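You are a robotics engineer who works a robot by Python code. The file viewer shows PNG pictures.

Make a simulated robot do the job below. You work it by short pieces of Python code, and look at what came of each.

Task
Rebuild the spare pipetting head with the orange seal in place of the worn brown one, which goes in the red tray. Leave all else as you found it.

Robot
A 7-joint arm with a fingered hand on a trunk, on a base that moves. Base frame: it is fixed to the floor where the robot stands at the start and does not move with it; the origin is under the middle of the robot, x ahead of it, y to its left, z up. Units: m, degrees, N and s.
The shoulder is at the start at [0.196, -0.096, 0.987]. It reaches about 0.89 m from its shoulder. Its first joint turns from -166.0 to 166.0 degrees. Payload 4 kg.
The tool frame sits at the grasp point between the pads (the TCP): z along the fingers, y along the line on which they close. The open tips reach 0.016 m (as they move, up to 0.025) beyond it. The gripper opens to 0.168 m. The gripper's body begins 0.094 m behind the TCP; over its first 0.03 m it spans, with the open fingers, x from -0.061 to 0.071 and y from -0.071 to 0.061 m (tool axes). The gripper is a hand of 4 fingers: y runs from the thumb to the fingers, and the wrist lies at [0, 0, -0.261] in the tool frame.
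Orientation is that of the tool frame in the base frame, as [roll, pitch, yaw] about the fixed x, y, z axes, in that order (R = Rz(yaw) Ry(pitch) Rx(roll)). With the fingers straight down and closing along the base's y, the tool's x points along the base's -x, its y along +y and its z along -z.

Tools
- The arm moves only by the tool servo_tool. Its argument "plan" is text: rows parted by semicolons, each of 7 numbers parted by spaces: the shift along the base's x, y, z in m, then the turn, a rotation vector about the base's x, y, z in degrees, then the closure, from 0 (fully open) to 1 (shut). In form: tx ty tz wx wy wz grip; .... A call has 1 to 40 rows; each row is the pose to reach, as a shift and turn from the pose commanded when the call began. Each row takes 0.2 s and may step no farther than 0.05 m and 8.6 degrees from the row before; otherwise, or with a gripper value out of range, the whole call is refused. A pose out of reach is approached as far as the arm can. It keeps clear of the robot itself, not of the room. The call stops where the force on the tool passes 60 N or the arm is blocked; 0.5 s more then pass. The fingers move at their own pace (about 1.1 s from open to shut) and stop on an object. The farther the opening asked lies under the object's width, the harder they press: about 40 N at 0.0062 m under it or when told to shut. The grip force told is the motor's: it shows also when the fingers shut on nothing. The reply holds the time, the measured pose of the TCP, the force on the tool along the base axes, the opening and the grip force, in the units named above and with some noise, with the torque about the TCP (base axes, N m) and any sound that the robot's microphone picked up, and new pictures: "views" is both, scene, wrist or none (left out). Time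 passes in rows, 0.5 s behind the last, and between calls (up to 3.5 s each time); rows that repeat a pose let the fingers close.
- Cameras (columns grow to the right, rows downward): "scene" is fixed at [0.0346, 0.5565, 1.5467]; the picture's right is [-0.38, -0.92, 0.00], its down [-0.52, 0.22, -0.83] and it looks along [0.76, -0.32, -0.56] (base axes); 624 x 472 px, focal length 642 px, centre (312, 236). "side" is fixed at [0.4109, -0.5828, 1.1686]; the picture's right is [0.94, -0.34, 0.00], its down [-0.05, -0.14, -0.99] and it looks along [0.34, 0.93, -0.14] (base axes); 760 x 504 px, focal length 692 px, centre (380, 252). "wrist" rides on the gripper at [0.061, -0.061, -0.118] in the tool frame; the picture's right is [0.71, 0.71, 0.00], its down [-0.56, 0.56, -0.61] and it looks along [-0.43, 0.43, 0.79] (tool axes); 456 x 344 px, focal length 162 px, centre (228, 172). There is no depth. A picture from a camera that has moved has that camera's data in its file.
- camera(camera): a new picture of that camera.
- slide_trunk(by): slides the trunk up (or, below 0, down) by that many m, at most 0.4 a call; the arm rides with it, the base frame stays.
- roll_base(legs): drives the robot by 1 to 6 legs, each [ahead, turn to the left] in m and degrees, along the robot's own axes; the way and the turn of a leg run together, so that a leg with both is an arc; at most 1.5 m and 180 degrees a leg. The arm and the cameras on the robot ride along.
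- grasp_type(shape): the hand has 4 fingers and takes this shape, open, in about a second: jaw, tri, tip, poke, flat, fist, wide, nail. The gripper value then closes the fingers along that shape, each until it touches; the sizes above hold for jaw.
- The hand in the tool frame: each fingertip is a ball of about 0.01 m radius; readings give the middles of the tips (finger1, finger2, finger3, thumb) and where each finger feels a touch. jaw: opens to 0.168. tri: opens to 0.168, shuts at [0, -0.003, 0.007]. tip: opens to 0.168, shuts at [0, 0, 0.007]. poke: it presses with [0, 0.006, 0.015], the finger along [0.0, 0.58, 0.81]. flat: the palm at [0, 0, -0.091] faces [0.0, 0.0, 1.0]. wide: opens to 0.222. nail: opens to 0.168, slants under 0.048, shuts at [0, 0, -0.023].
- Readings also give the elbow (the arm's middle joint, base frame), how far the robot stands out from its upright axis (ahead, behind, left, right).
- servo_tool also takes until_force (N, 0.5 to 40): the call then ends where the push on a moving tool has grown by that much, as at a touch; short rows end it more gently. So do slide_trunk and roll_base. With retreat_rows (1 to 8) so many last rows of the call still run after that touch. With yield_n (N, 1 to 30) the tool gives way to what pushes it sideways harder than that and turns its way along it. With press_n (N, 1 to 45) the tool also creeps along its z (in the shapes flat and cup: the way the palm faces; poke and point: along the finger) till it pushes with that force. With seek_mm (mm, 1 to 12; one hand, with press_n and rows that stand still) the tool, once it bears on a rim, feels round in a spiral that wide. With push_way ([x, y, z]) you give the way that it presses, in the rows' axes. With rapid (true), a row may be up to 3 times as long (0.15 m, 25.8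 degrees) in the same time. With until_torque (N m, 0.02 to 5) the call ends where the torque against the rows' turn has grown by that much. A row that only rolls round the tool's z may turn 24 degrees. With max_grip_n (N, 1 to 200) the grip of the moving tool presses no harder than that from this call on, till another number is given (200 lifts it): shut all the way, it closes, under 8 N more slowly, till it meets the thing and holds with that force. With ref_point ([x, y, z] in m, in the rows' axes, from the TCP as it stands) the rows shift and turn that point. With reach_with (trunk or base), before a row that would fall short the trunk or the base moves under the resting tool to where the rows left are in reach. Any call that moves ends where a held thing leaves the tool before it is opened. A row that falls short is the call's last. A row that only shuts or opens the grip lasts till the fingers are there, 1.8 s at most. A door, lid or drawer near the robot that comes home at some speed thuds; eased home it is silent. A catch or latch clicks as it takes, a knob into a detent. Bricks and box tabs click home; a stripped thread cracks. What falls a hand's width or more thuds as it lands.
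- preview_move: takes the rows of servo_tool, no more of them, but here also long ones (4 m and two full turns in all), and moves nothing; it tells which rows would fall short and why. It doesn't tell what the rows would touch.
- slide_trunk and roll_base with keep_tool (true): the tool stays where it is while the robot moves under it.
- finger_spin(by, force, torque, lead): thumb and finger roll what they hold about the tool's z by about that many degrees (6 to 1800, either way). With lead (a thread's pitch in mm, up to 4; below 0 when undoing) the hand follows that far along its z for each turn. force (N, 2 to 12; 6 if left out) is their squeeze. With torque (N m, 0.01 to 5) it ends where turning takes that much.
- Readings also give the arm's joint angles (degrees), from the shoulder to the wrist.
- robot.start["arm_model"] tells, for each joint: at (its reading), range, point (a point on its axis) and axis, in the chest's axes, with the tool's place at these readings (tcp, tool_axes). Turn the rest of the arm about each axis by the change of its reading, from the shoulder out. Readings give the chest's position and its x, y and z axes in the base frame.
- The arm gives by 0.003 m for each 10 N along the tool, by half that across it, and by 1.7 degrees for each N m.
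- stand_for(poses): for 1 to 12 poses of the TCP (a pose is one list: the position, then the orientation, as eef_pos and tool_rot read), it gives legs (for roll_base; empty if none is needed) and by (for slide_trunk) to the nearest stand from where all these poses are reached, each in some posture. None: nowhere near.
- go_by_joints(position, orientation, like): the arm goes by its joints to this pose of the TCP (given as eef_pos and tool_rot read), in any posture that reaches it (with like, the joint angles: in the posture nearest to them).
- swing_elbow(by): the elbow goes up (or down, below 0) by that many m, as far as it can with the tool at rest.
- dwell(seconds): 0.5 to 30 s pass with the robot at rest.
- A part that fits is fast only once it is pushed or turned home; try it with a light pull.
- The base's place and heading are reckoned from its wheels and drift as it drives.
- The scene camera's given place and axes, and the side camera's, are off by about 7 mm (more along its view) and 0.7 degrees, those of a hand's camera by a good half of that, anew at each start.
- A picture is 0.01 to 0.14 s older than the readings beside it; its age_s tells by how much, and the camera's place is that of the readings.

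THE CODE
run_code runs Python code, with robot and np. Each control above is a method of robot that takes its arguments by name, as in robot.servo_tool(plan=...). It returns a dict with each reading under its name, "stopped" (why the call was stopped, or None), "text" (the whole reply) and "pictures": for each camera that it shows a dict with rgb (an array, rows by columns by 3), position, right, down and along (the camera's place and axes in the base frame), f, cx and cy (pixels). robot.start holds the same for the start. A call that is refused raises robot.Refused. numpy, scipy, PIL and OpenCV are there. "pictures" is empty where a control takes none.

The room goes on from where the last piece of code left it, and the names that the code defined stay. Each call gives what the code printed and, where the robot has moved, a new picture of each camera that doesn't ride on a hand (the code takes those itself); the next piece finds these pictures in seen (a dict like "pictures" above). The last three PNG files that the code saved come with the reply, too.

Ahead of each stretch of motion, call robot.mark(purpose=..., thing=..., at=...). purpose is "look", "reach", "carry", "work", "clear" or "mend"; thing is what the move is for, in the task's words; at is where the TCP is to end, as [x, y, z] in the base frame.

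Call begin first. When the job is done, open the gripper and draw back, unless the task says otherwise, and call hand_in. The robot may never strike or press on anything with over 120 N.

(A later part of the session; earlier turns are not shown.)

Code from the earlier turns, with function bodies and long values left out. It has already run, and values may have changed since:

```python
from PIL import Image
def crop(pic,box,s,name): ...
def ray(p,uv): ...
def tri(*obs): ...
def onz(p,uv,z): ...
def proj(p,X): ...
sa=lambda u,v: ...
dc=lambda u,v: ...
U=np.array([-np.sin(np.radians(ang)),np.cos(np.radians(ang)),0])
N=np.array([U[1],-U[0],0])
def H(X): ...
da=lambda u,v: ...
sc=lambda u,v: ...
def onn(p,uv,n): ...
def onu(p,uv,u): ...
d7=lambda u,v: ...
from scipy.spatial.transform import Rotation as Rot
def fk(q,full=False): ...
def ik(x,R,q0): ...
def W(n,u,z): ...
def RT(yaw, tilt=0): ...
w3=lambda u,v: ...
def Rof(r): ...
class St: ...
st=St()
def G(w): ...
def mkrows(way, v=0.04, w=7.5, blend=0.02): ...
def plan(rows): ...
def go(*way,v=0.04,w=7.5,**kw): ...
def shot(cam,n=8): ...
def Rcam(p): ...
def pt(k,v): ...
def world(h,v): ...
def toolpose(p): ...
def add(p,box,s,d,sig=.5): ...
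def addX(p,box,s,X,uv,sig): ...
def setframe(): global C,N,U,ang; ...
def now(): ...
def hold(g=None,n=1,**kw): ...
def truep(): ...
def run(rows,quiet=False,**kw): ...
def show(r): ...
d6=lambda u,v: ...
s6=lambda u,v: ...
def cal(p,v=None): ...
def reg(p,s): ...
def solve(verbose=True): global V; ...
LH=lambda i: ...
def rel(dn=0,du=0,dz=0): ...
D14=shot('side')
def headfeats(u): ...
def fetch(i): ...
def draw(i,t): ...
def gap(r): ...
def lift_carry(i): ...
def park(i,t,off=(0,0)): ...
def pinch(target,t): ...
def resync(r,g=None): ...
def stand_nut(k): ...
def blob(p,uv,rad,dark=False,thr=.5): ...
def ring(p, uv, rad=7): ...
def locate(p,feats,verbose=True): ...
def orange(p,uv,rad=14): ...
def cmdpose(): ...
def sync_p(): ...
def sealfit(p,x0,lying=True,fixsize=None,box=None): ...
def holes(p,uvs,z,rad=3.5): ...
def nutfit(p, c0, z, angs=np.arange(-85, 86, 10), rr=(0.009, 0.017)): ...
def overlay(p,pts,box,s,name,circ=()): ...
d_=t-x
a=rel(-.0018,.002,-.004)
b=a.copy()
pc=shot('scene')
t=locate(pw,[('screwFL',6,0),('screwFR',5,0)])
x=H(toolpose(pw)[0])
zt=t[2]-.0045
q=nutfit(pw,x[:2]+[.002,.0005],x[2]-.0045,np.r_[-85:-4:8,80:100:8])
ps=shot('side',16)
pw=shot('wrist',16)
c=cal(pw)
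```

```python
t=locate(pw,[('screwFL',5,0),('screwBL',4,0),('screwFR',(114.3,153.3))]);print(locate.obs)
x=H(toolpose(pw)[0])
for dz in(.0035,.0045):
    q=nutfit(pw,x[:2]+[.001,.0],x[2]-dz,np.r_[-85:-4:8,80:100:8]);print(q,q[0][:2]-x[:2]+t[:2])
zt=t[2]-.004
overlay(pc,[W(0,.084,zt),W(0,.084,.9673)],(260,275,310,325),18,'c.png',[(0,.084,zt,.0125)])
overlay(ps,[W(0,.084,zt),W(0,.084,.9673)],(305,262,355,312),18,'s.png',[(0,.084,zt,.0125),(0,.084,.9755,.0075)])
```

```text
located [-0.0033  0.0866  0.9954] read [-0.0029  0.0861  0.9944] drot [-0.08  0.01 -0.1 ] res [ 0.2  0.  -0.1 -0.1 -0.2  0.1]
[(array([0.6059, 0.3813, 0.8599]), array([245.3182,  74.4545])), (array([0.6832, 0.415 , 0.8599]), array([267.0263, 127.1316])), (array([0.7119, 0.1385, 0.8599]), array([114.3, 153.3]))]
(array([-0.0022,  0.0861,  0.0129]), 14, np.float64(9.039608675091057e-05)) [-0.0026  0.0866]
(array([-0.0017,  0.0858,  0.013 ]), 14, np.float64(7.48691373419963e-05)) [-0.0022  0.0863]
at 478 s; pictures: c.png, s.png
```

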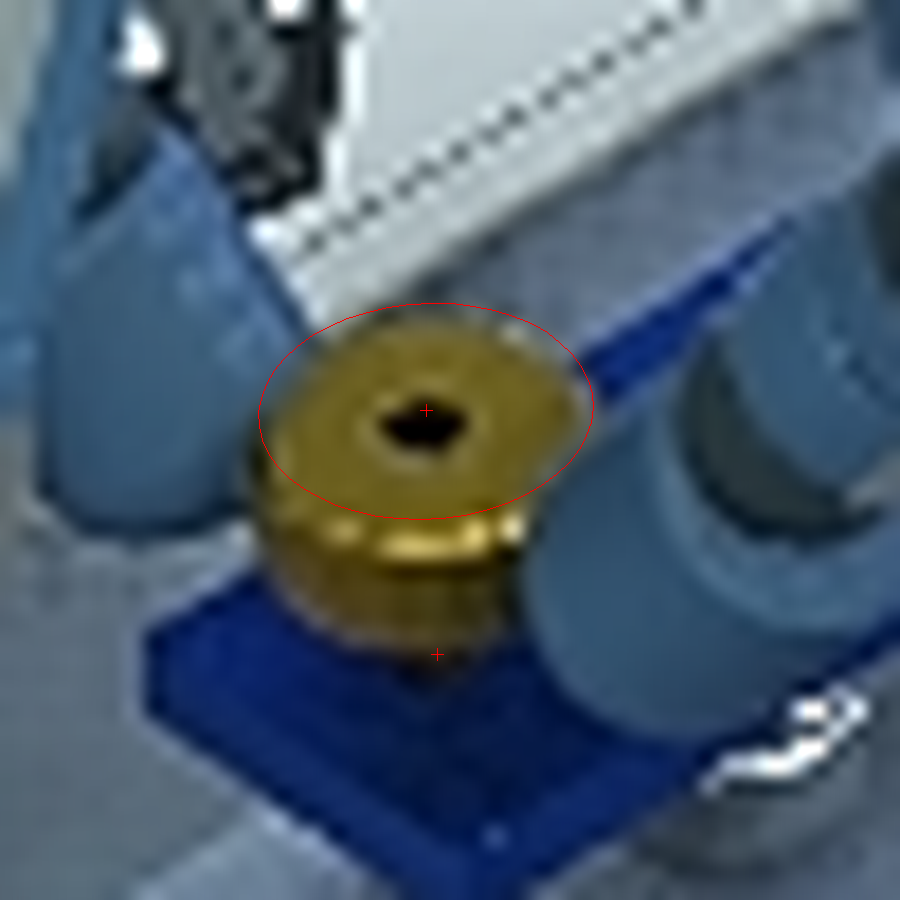

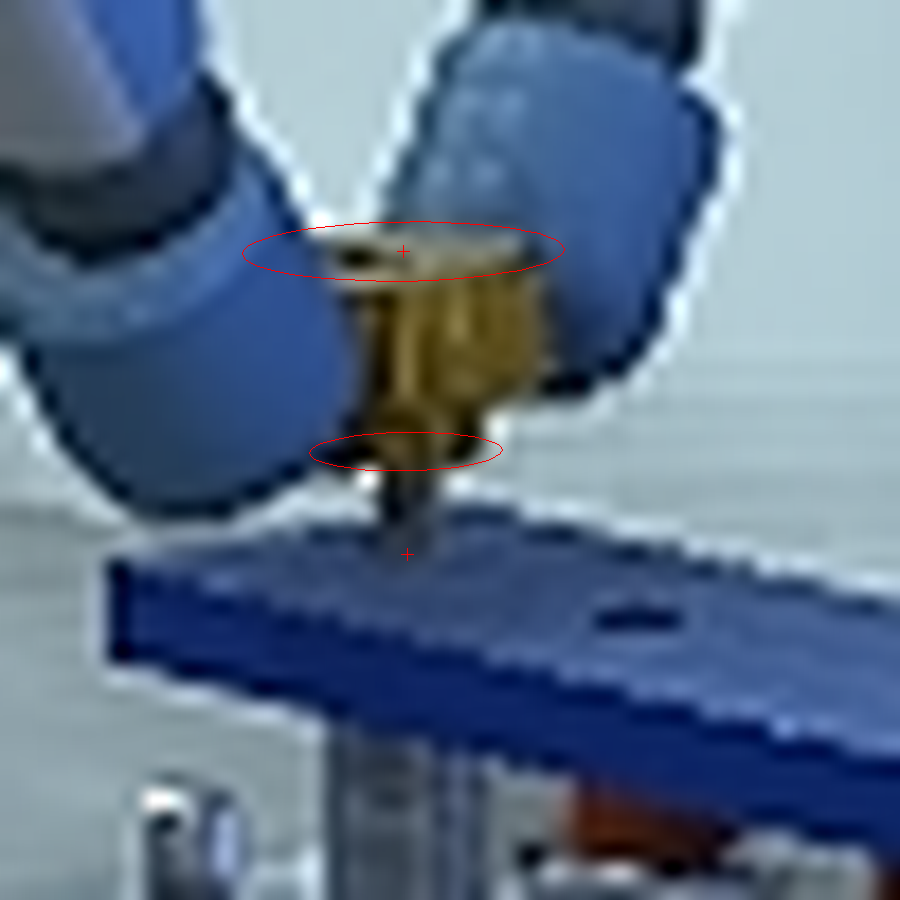

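```python
a=rel(.001,-.0011,-.0002);b=rel(.0021,-.0022,-.0004)
r=run([(a,st.R,1.),(b,st.R,1.),(b,st.R,1.)])
def nutlook(u0,box_c,box_s,feats):
    global pw,ps,pc,t
    pw=shot('wrist');ps=shot('side',12);pc=shot('scene',12)
    t=locate(pw,feats);x=H(toolpose(pw)[0]);zt=t[2]-.004
    q=nutfit(pw,x[:2]+[.001,.0],x[2]-.004,np.r_[-85:-4:8,80:100:8]);print('nut',q[0][:2]-x[:2]+t[:2],q)
    overlay(pc,[W(0,u0,zt),W(0,u0,.9673)],box_c,18,'c.png',[(0,u0,zt,.0125)])
    overlay(ps,[W(0,u0,zt),W(0,u0,.9673)],box_s,18,'s.png',[(0,u0,zt,.0125),(0,u0,zt-.015,.0075)])
nutlook(.084,(260,275,310,325),(305,262,355,312),[('screwFL',5,0),('screwBL',4,0),('screwFR',3,0)]);print(locate.obs)
```

```text
t 479.0 H [-0.0014  0.0845  0.9934] cmd [-0.0019  0.0824  0.994 ] rot err [ 0.1  0.1 -0. ] F [-0.  -0.3 -0.3] T [ 0.03  0.04 -0.01] open 0.02 gf 15.0
   tips [[0.0975, -0.0006, 0.0046], [0.0008, 0.0202, 0.006], [-0.0968, -0.0001, 0.0054], [-0.0003, -0.0186, 0.0065]] q [-34.  75.  18.  90.  -0.  72. -40.] chest 1.0681
   > touch: [-, [-0.0002, 0.0138, 0.0054], -, [-0.0002, -0.0105, 0.0069]]
located [-0.0009  0.0828  0.9938] read [-0.0014  0.0845  0.9934] drot [-0.2  -0.03 -0.3 ] res [ 0.1  0.8  0.2 -0.7 -0.5 -0.2]
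nut [-0.0004  0.0831] (array([-0.001 ,  0.0848,  0.0129]), 14, np.float64(0.00015431603668672694))
[(array([0.6059, 0.3813, 0.8599]), array([247.5,  70.7])), (array([0.6832, 0.415 , 0.8599]), array([268.9444, 126.    ])), (array([0.7119, 0.1385, 0.8599]), array([115.1923, 152.6538]))]
at 479 s; pictures: scene, side, c.png, s.png
```

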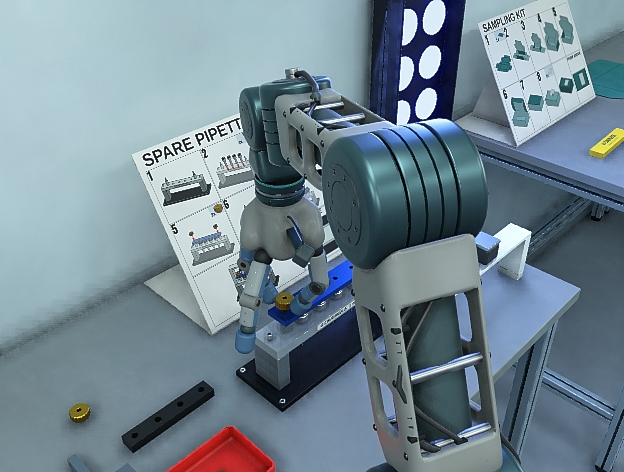

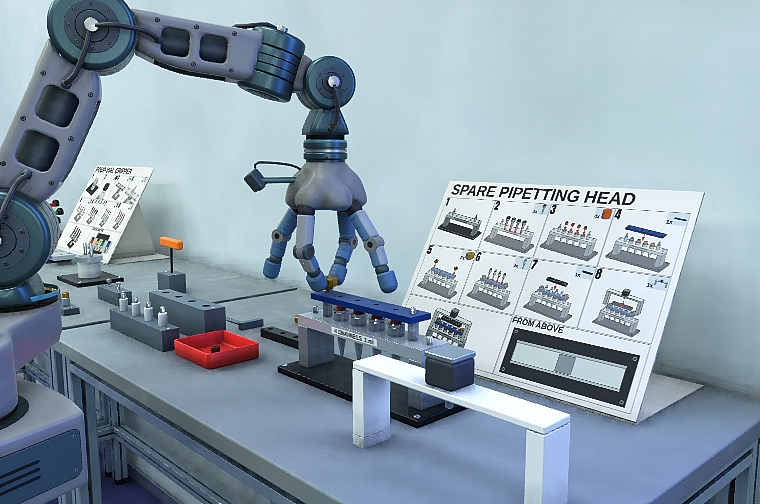

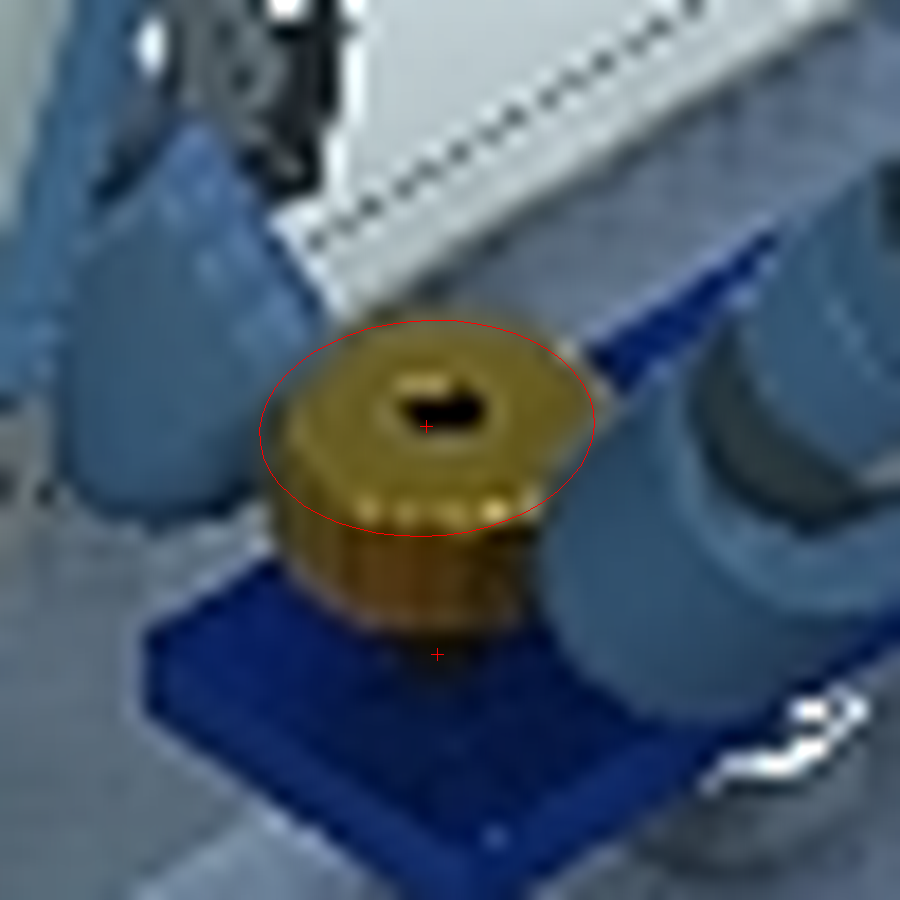

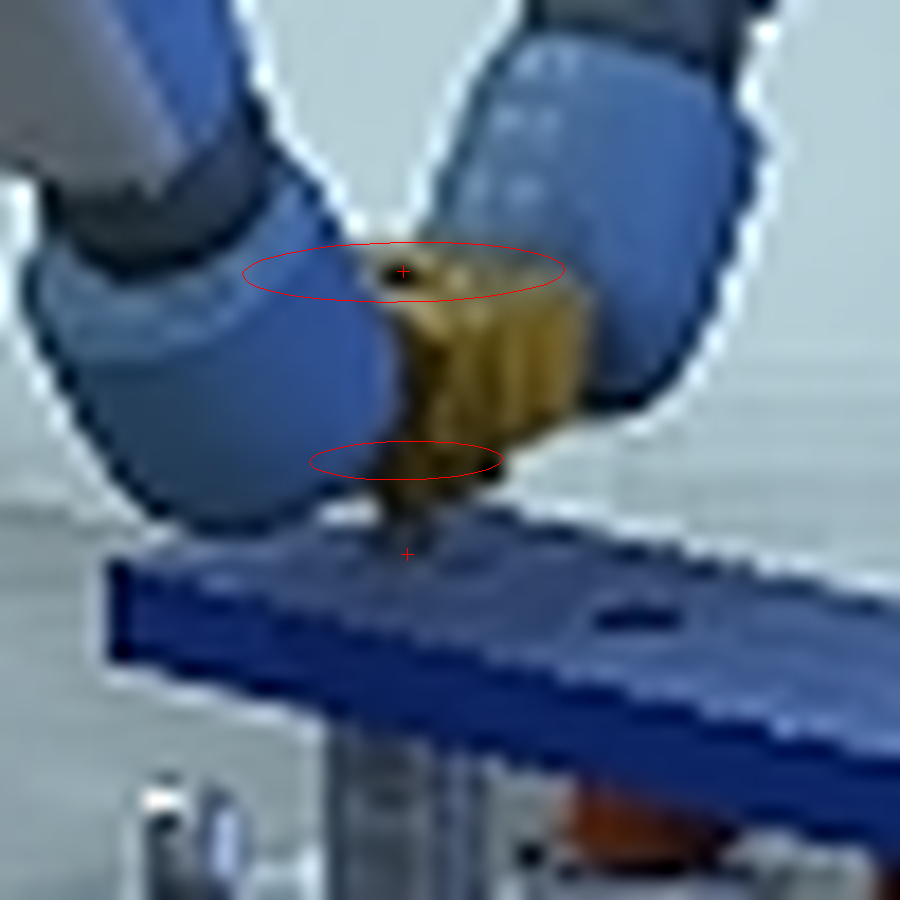

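```python
a=rel(0,.0008,-.0003);b=rel(0,.0008,-.006)
r=go((a,None,None,.002),(b,None,None,.0015),until_force=3)
FL3=[('screwFL',5,0),('screwBL',4,0),('screwFR',3,0)]
nutlook(.084,(260,275,310,325),(305,262,355,312),FL3);print(locate.obs)
```

```text
t 480.7 H [-0.0003  0.0846  0.9913] cmd [-0.0019  0.0832  0.9913] rot err [-0.1 -0.1  0.1] F [ 0.1 -0.3  1.8] T [-0.02  0.03  0.01] open 0.0203 gf 14.9
   tips [[0.0975, -0.0006, 0.0046], [0.0008, 0.0202, 0.006], [-0.0968, -0.0001, 0.0054], [-0.0003, -0.0186, 0.0065]] q [-34.  75.  18.  91.  -0.  72. -40.] chest 1.0681
   > touch: [-, [0.0002, 0.0139, 0.0059], -, [0.0004, -0.0108, 0.0068]]
   > stopped in row 6: the force on the tool changed by as much as was asked; the commanded pose now lies on the row's line, as far along as the tool got
located [-0.0014  0.0849  0.9916] read [-0.0003  0.0846  0.9913] drot [-0.05  0.05 -0.27] res [ 0.2  0.2 -0.  -0.2 -0.3 -0.2]
nut [-0.0009  0.0848] (array([0.0002, 0.0846, 0.013 ]), 14, np.float64(8.068074981873186e-05))
[(array([0.6059, 0.3813, 0.8599]), array([246.5333,  72.6   ])), (array([0.6832, 0.415 , 0.8599]), array([268.3636, 126.8182])), (array([0.7119, 0.1385, 0.8599]), array([113.7, 153.5]))]
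at 481 s; pictures: scene, side, c.png, s.png
```

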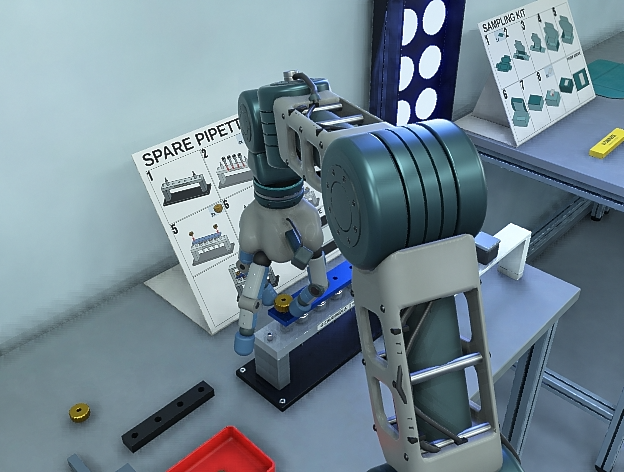

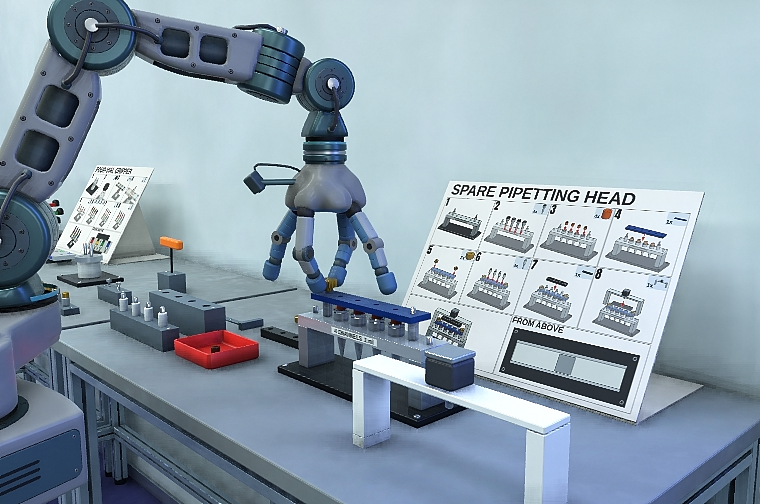

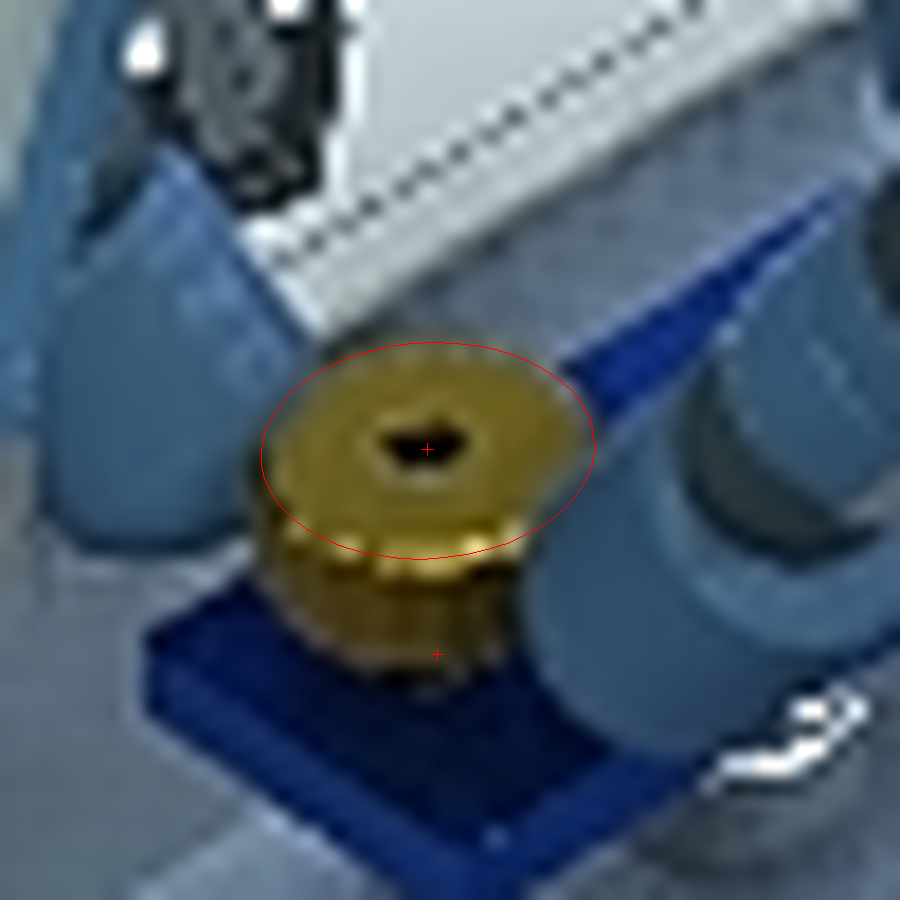

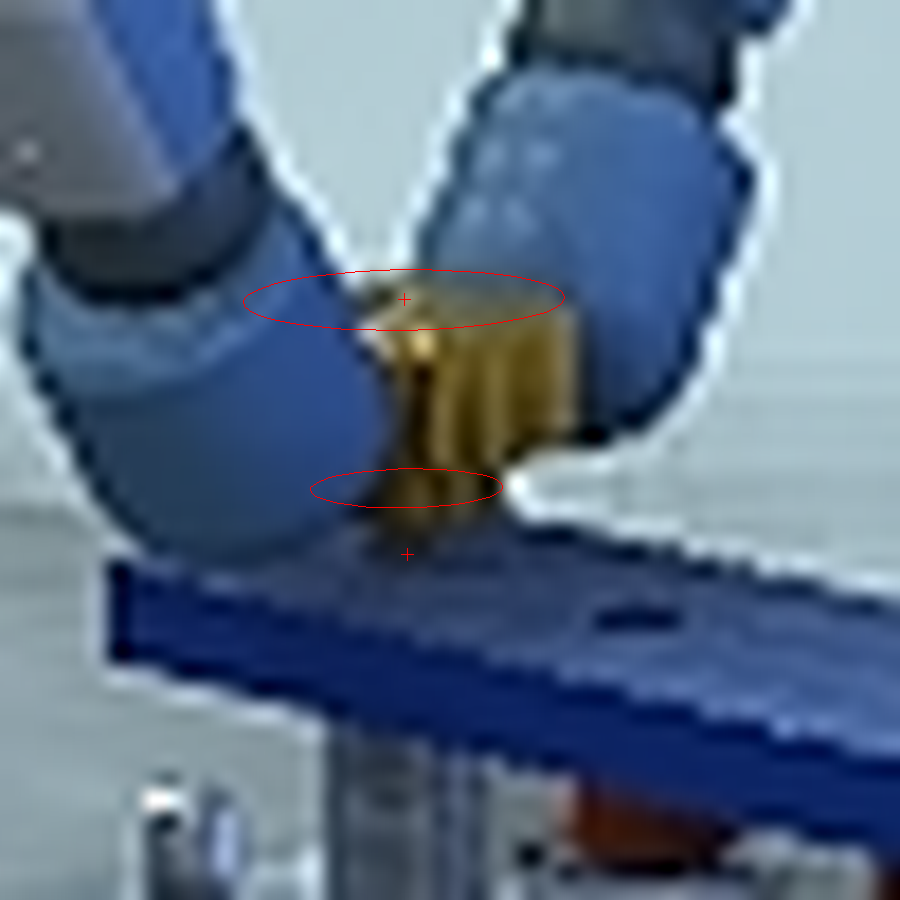

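```python
robot.mark(purpose='work',thing='brass thumb nut',at=list(map(float,W(0,.084,.987))))
r=robot.finger_spin(by=1800,force=8,torque=.2,lead=1.0);st.last=r;print(r['text'])
nutlook(.084,(260,275,310,325),(305,262,355,312),FL3)
```

```text
clock: 540.0
eef_pos: [0.6636, 0.3536, 0.9846]
tool_rot: [179.8, 0.0, -61.3]
contact_force: [0.4, 0.6, 0.2]
mean force: [0.08, -0.08, 0.03]
ft_torque: [0.0, 0.0, -0.01]
opening: 0.0272
grasp_force: 0.1
shape: tip
fingertips: [[0.1085, 0.0001, -0.0001], [-0.0001, 0.0215, 0.0064], [-0.0978, 0.0001, 0.0043], [0.001, -0.0209, 0.0054]]
joint angles: [-17.8, 55.0, 9.2, 102.9, 0.1, 68.0, 154.5]
elbow: [0.3874, 0.337, 1.3213]
trunk travel left (down, up): [-0.552, 0.038]
robot x, y, heading: [0.1754, 0.1495, 40.5]
stands out: [0.574, 0.263, 0.267, 0.286]
chest position: [0.1758, 0.153, 1.0681]
chest axes: [[0.7597, 0.6503, 0.0], [-0.6503, 0.7597, 0.0], [0.0, 0.0001, 1.0]]
fingers rolled: 1090.0
strokes: 7
located [-0.0011  0.0829  0.9863] read [0.0002 0.0849 0.9858] drot [0.38 0.23 0.16] res [ 3.7  1.5 -2.3 -1.5 -0.4  0.1]
nut [-0.0026  0.0828] (array([-0.0013,  0.0849,  0.0127]), 14, np.float64(0.0001022727488811313))
at 540 s; pictures: scene, side, c.png, s.png
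```

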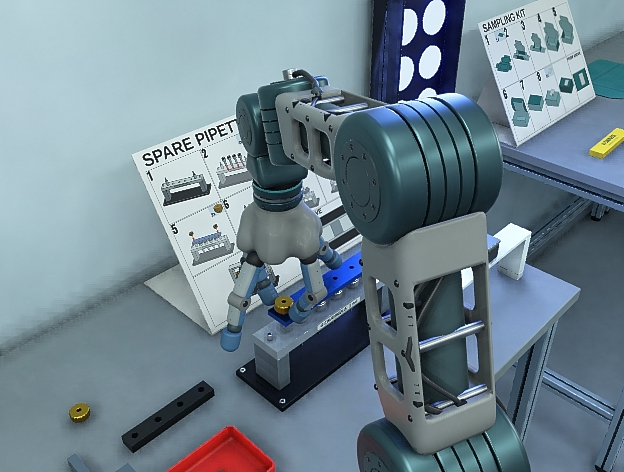

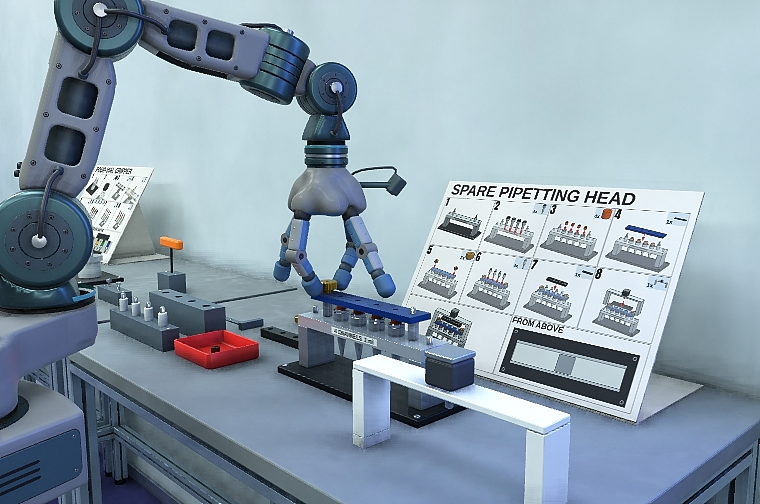

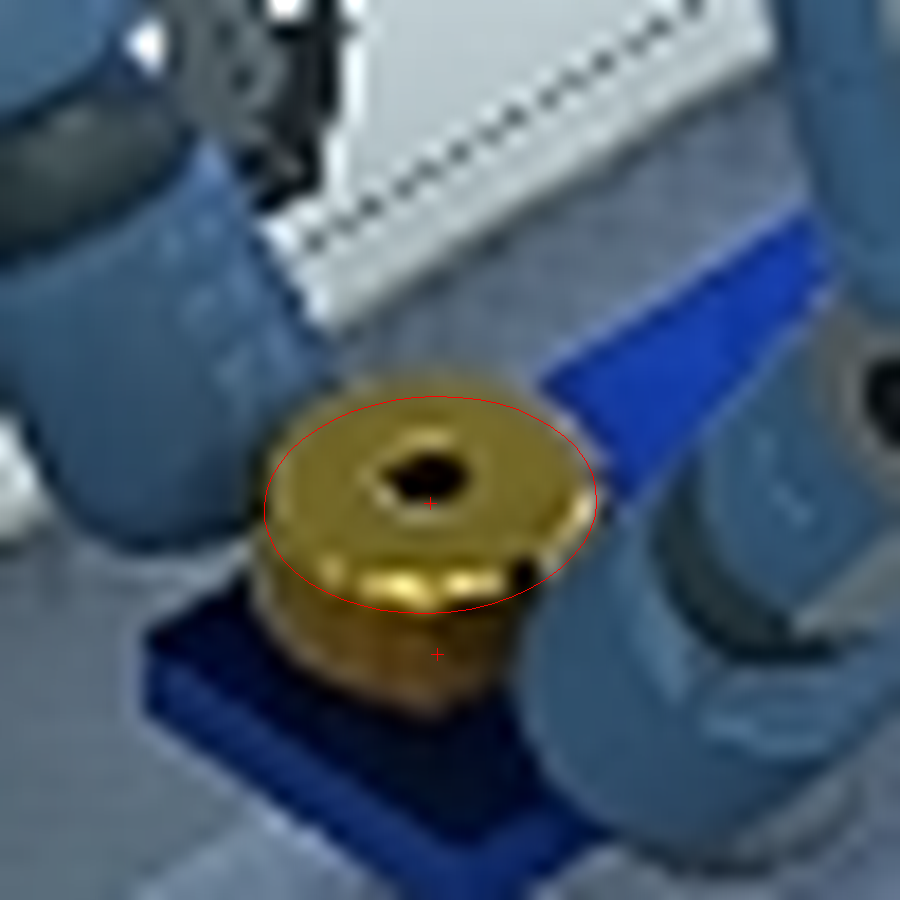

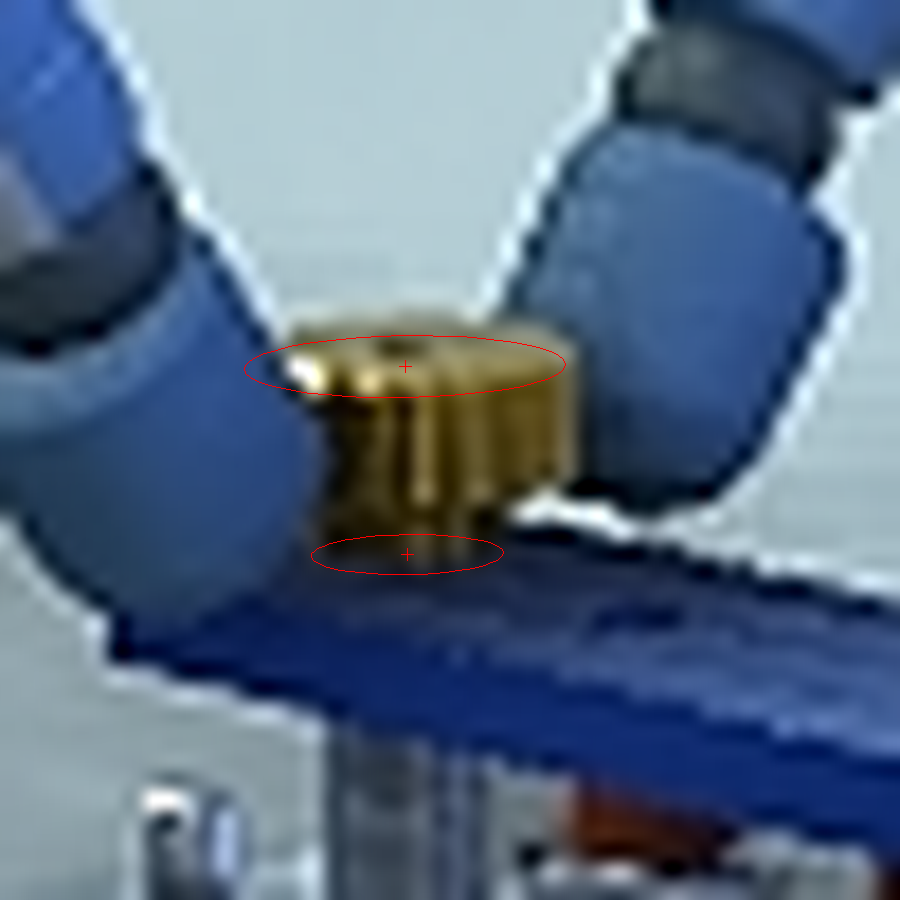

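```python
cands=[(k,v) for k,v in globals().items() if isinstance(v,dict) and 'rgb' in v and v['rgb'].shape[1]==760]
for k,v in cands: print(k,np.round(v['position'],3))
print(robot.start['pictures']['side']['position'] if 'pictures' in robot.start else robot.start.keys())
tiles=[np.asarray(Image.fromarray(v['rgb']).crop((305,262,355,312)).resize((300,300),Image.LANCZOS)) for k,v in cands]
while len(tiles)%5: tiles.append(np.zeros_like(tiles[0]))
Image.fromarray(np.vstack([np.hstack(tiles[i:i+5]) for i in range(0,len(tiles),5)])).save('t.png')
```

```text
D0 [ 0.411 -0.583  1.169]
D1 [ 0.411 -0.583  1.169]
D2 [ 0.411 -0.583  1.169]
ps [ 0.411 -0.583  1.169]
D3 [ 0.411 -0.583  1.169]
D4 [ 0.411 -0.583  1.169]
cD [ 0.414 -0.57   1.171]
D5 [ 0.411 -0.583  1.169]
D6 [ 0.411 -0.583  1.169]
D7 [ 0.411 -0.583  1.169]
D10 [ 0.411 -0.583  1.169]
D11 [ 0.411 -0.583  1.169]
D12 [ 0.411 -0.583  1.169]
D13 [ 0.411 -0.583  1.169]
D14 [ 0.411 -0.583  1.169]
Dg [ 0.411 -0.583  1.169]
Db [ 0.411 -0.583  1.169]
Da [ 0.411 -0.583  1.169]
Dn0 [ 0.411 -0.583  1.169]
Dq [ 0.411 -0.583  1.169]
[ 0.4109 -0.5828  1.1686]
at 540 s; pictures: t.png
```

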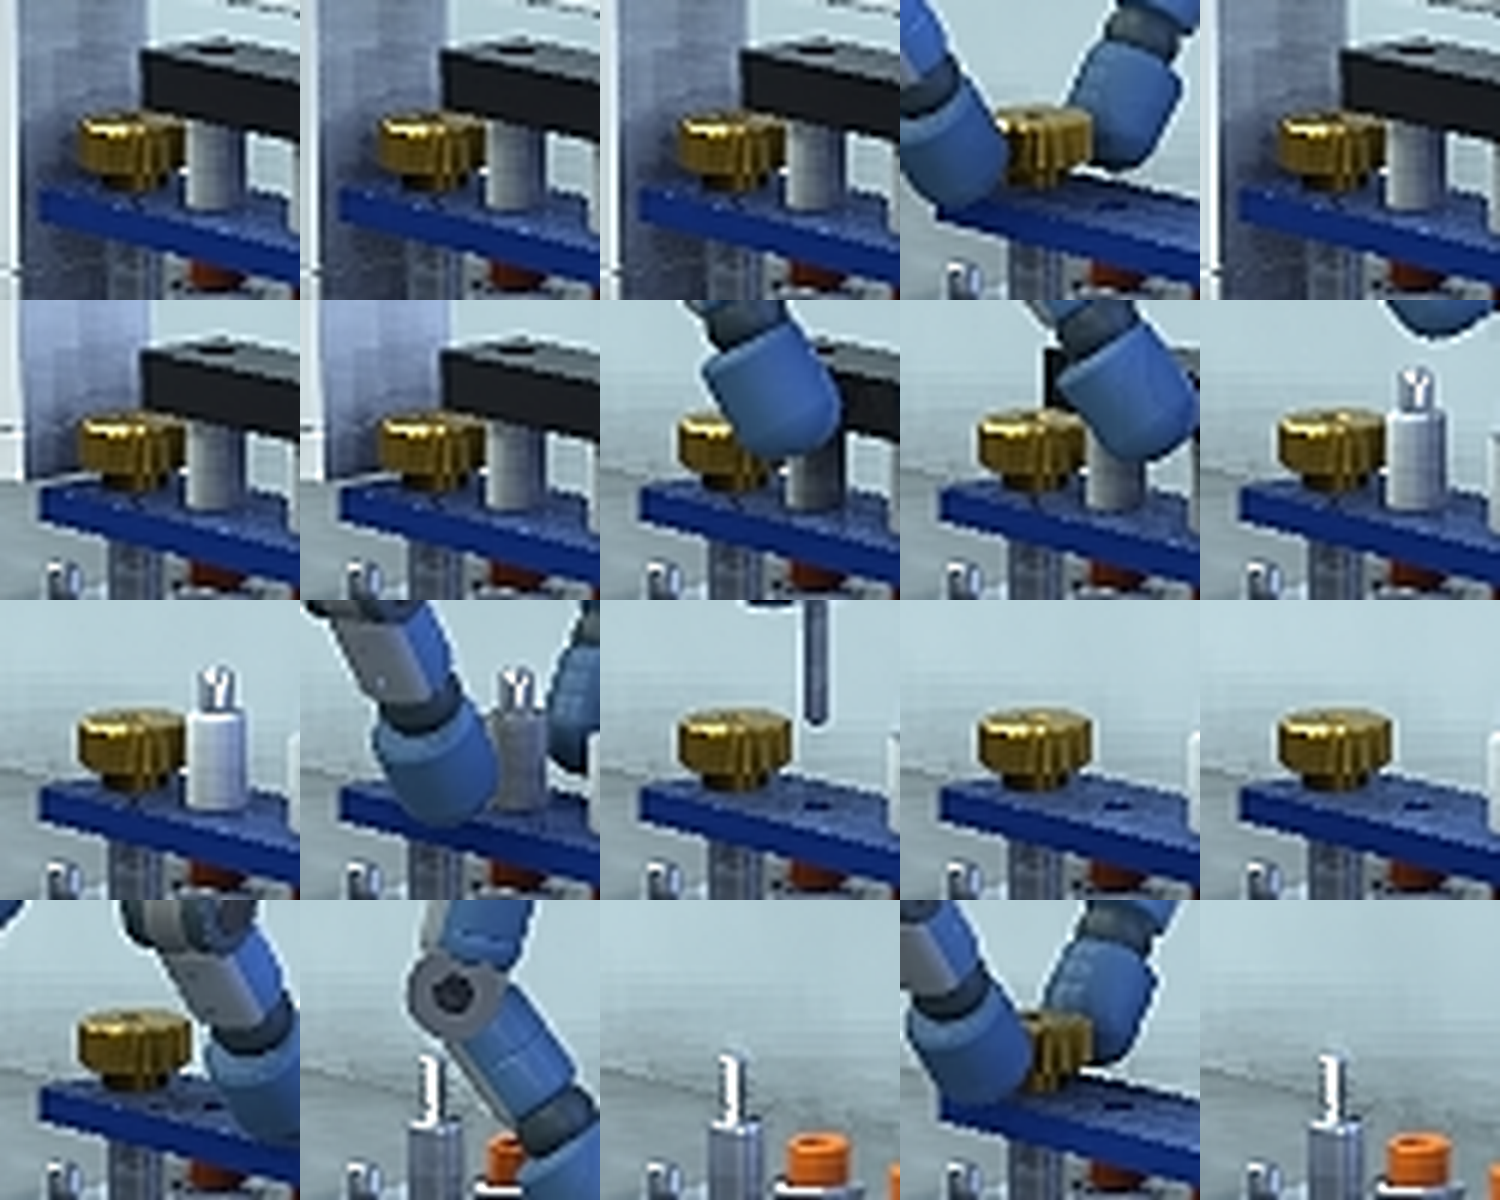

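```python
r=robot.servo_tool(plan='0 0 0.0022 0 0 0 %.4f'%G(.0305));print(r['eef_pos'],r['opening'])
r=robot.finger_spin(by=900,force=8,torque=.2,lead=1.0);st.last=r;print(r['text'])
ps=shot('side',12)
tiles=[np.asarray(Image.fromarray(v['rgb']).crop((310,270,350,300)).resize((720,540),Image.LANCZOS)) for v in (ps,D14)]
Image.fromarray(np.hstack(tiles)).save('t.png')
```

```text
[0.664, 0.3541, 0.9875] 0.0312
clock: 611.9
eef_pos: [0.6445, 0.346, 0.9808]
tool_rot: [179.2, 8.9, 2.4]
contact_force: [-0.8, 0.2, 1.4]
mean force: [-0.97, 1.28, 1.28]
ft_torque: [0.06, 0.0, -0.01]
opening: 0.0099
grasp_force: 8.1
shape: tip
fingertips: [[0.1045, 0.0003, 0.0022], [-0.0003, 0.0012, 0.0028], [-0.1038, -0.0004, 0.0023], [0.0006, -0.0154, 0.0039]]
touch: [-, -, -, [0.0016, -0.0105, 0.0076]]
joint angles: [-7.1, 41.4, 9.1, 104.8, 0.3, 75.0, 93.5]
elbow: [0.4117, 0.3212, 1.3192]
trunk travel left (down, up): [-0.552, 0.038]
robot x, y, heading: [0.1755, 0.1539, 40.5]
stands out: [0.614, 0.263, 0.267, 0.267]
chest position: [0.1748, 0.1518, 1.0694]
chest axes: [[0.7605, 0.6493, 0.0001], [-0.6493, 0.7605, -0.0002], [-0.0002, 0.0001, 1.0]]
fingers rolled: 397.0
strokes: 5
stopped: the grip shut on nothing
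at 612 s; pictures: scene, side, t.png
```

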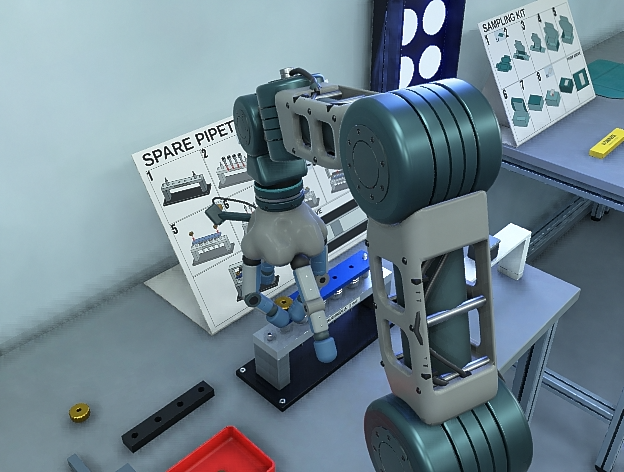

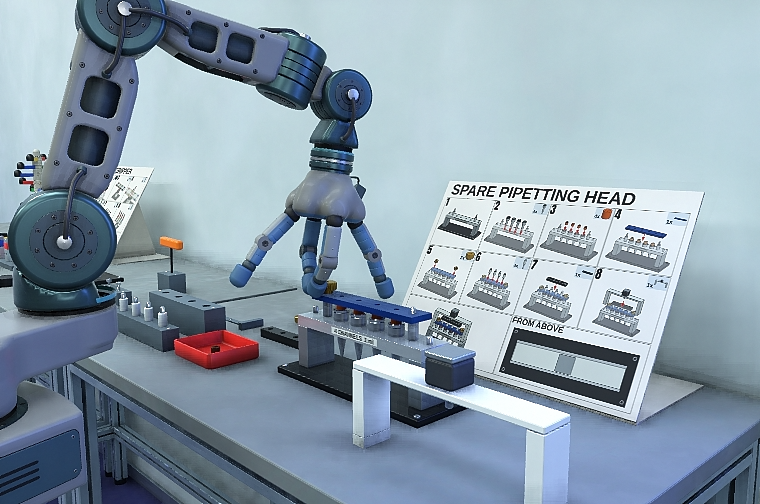

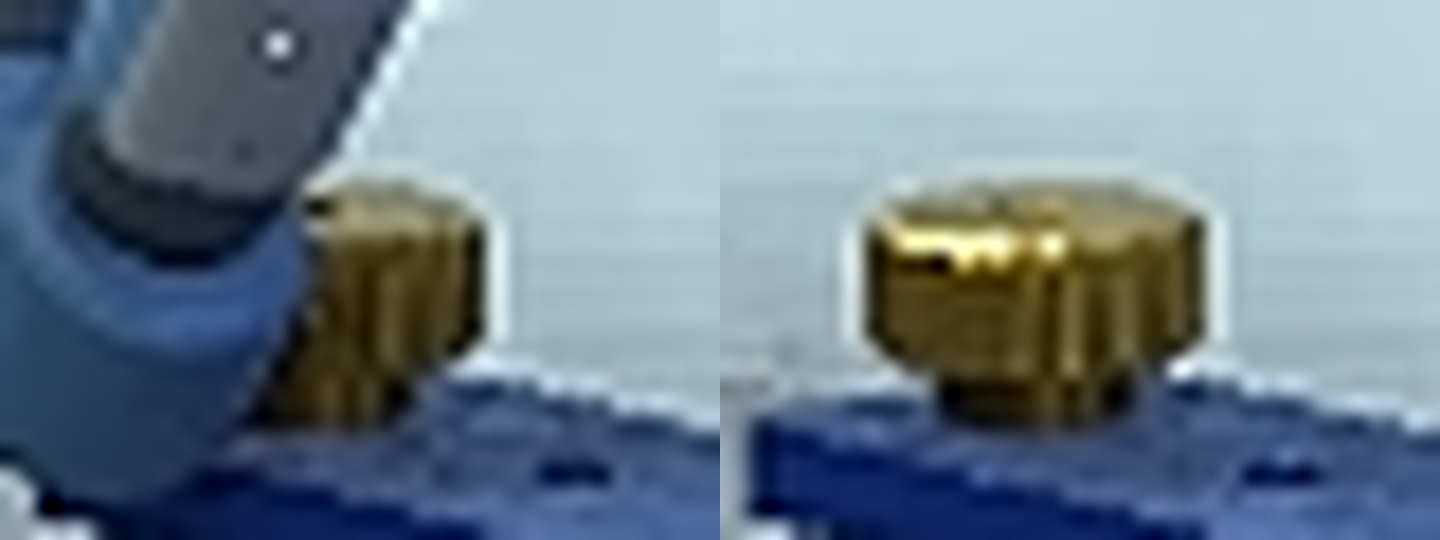

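```python
print(r['stopped'],[k for k in r])
pw=shot('wrist');pc=shot('scene',12)
x,R=toolpose(pw);print(H(x),np.degrees(Rot.from_matrix(R@RT(0).T).as_rotvec()), 'z axis (n,u,z)',R[:,2]@N,R[:,2]@U,R[2,2],'y axis',R[:,1]@N,R[:,1]@U)
for T in r['fingertips']: print(H(x+R@np.array(T)))
print('touch',H(x+R@np.array([0.0016,-0.0105,0.0076])))
crop(pw,(0,0,456,344),2.2,'w.png');crop(pc,(220,240,420,420),5,'c.png')
tiles=[np.asarray(Image.fromarray(v['rgb']).crop((270,260,480,430)).resize((840,680),Image.LANCZOS)) for v in (ps,D14)]
Image.fromarray(np.hstack(tiles)).save('t.png')
```

```text
the grip shut on nothing ['stopped', 'text', 'clock', 'eef_pos', 'tool_rot', 'contact_force', 'mean force', 'ft_torque', 'opening', 'grasp_force', 'shape', 'fingertips', 'touch', 'joint angles', 'elbow', 'trunk travel left (down, up)', 'robot x, y, heading', 'stands out', 'chest position', 'chest axes', 'fingers rolled', 'strokes', 'pictures']
[-0.0198  0.0861  0.9804] [ 11.9647   3.6702 158.4327] z axis (n,u,z) -0.14756061549134056 0.04536425012522932 -0.9880091185643946 y axis -0.3598012658371961 -0.9329653212747723
[0.0761 0.0486 0.9621]
[-0.0209  0.0852  0.9777]
[-0.1156  0.1236  0.9941]
[-0.0143  0.1004  0.9763]
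touch [-0.0156  0.0956  0.9725]
at 612 s; pictures: w.png, c.png, t.png
```

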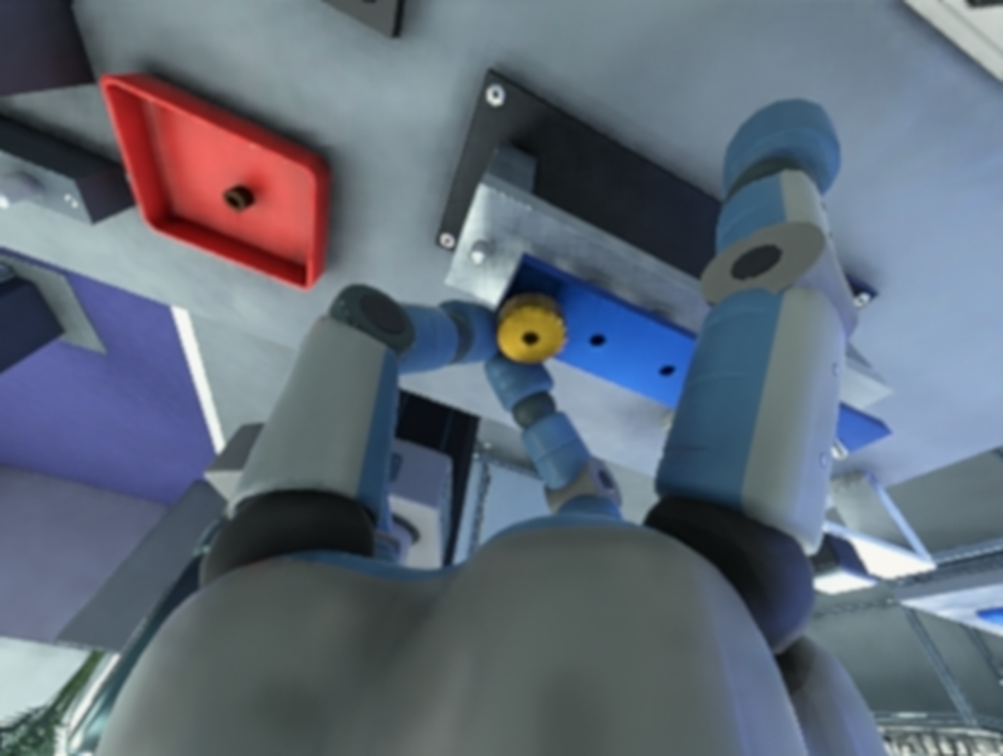

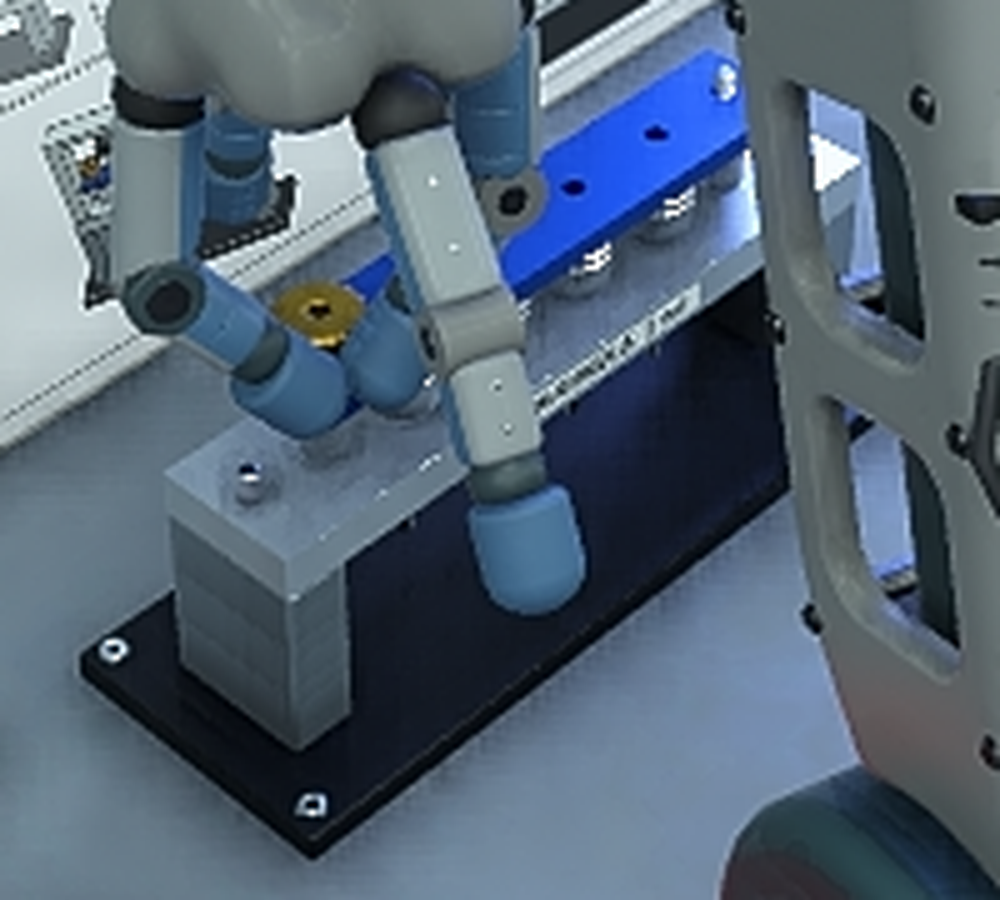

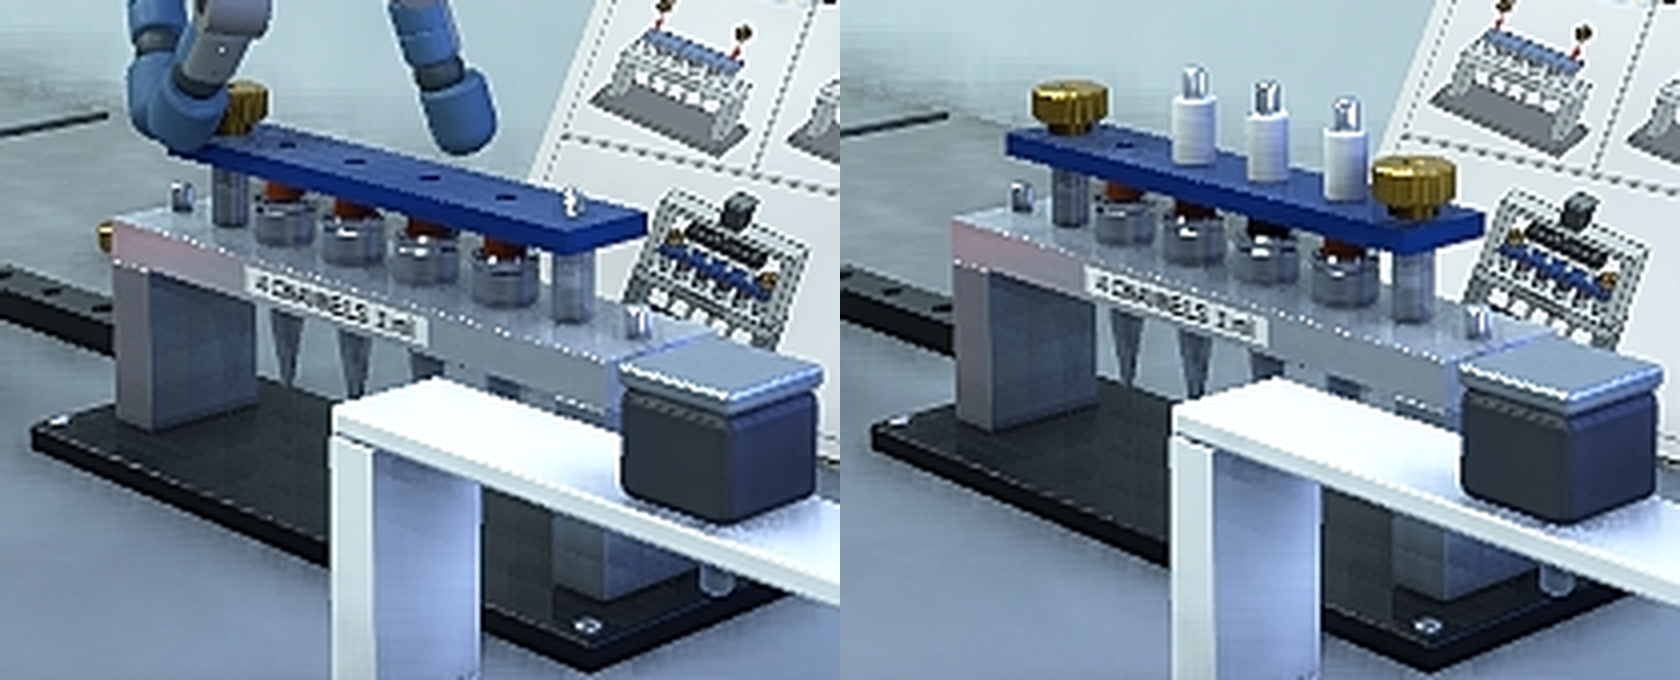

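```python
resync(r,1.0);print(H(st.p));print(sync_p())
robot.mark(purpose='mend',thing='brass thumb nut',at=list(map(float,W(0,.084,.9875))))
rows=mkrows([(rel(-.002,0,.014),None,None,.012),(W(-.012,.085,1.004),None,G(.044),.02),(W(0,.0835,1.003),RT(-185),None)],v=.02,w=6)
rows=[(p,R,1. if i<2 else G(.044)) for i,(p,R,g) in enumerate(rows)]
print(robot.preview_move(plan=plan(rows))['text'][:30],len(rows))
r=run(rows)
pw=shot('wrist');crop(pw,(0,0,456,344),2.2,'w.png')
x=H(toolpose(pw)[0])
q=nutfit(pw,(0,.084),.9825,np.arange(-85,86,8));print(q,q[0][:2]-x[:2])
c=cal(pw)
for k in ('screwFL','screwFR','screwBL','screwBR'):
    try: X=world(pt(k,V),V);print(k,H(X),proj(c,X))
    except Exception as e: print(k,e)
print(r['robot x, y, heading'])
```

```text
[-0.0208  0.0846  0.9806]
[-0.0209  0.085   0.9808]
every row is in reach
fingerti 7
t 613.8 H [0.0027 0.0839 1.0028] cmd [0.     0.0835 1.003 ] rot err [0.1 0.1 0.4] F [ 0.1 -0.6 -0.2] T [-0.01  0.02 -0.03] open 0.043 gf 0.1
   tips [[0.1238, 0.0, -0.0124], [0.0003, 0.0313, 0.006], [-0.1235, 0.0002, -0.0129], [0.0, -0.0319, 0.007]] q [ -6.  40.   3. 107.  -0.  70.  79.] chest 1.0694
(array([0.0013, 0.0829, 0.0125]), 22, np.float64(7.01138001035662e-05)) [-0.0014 -0.001 ]
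screwFL [-0.042   0.1325  0.8599] [188.7181 115.9975]
screwFR [-0.042  -0.1323  0.8599] [289.4231 192.0418]
screwBL [0.0423 0.1325 0.8599] [221.2602  69.1431]
screwBR [ 0.0423 -0.1323  0.8599] [324.0207 169.4064]
[0.1755, 0.1539, 40.5]
at 614 s; pictures: scene, side, w.png
```

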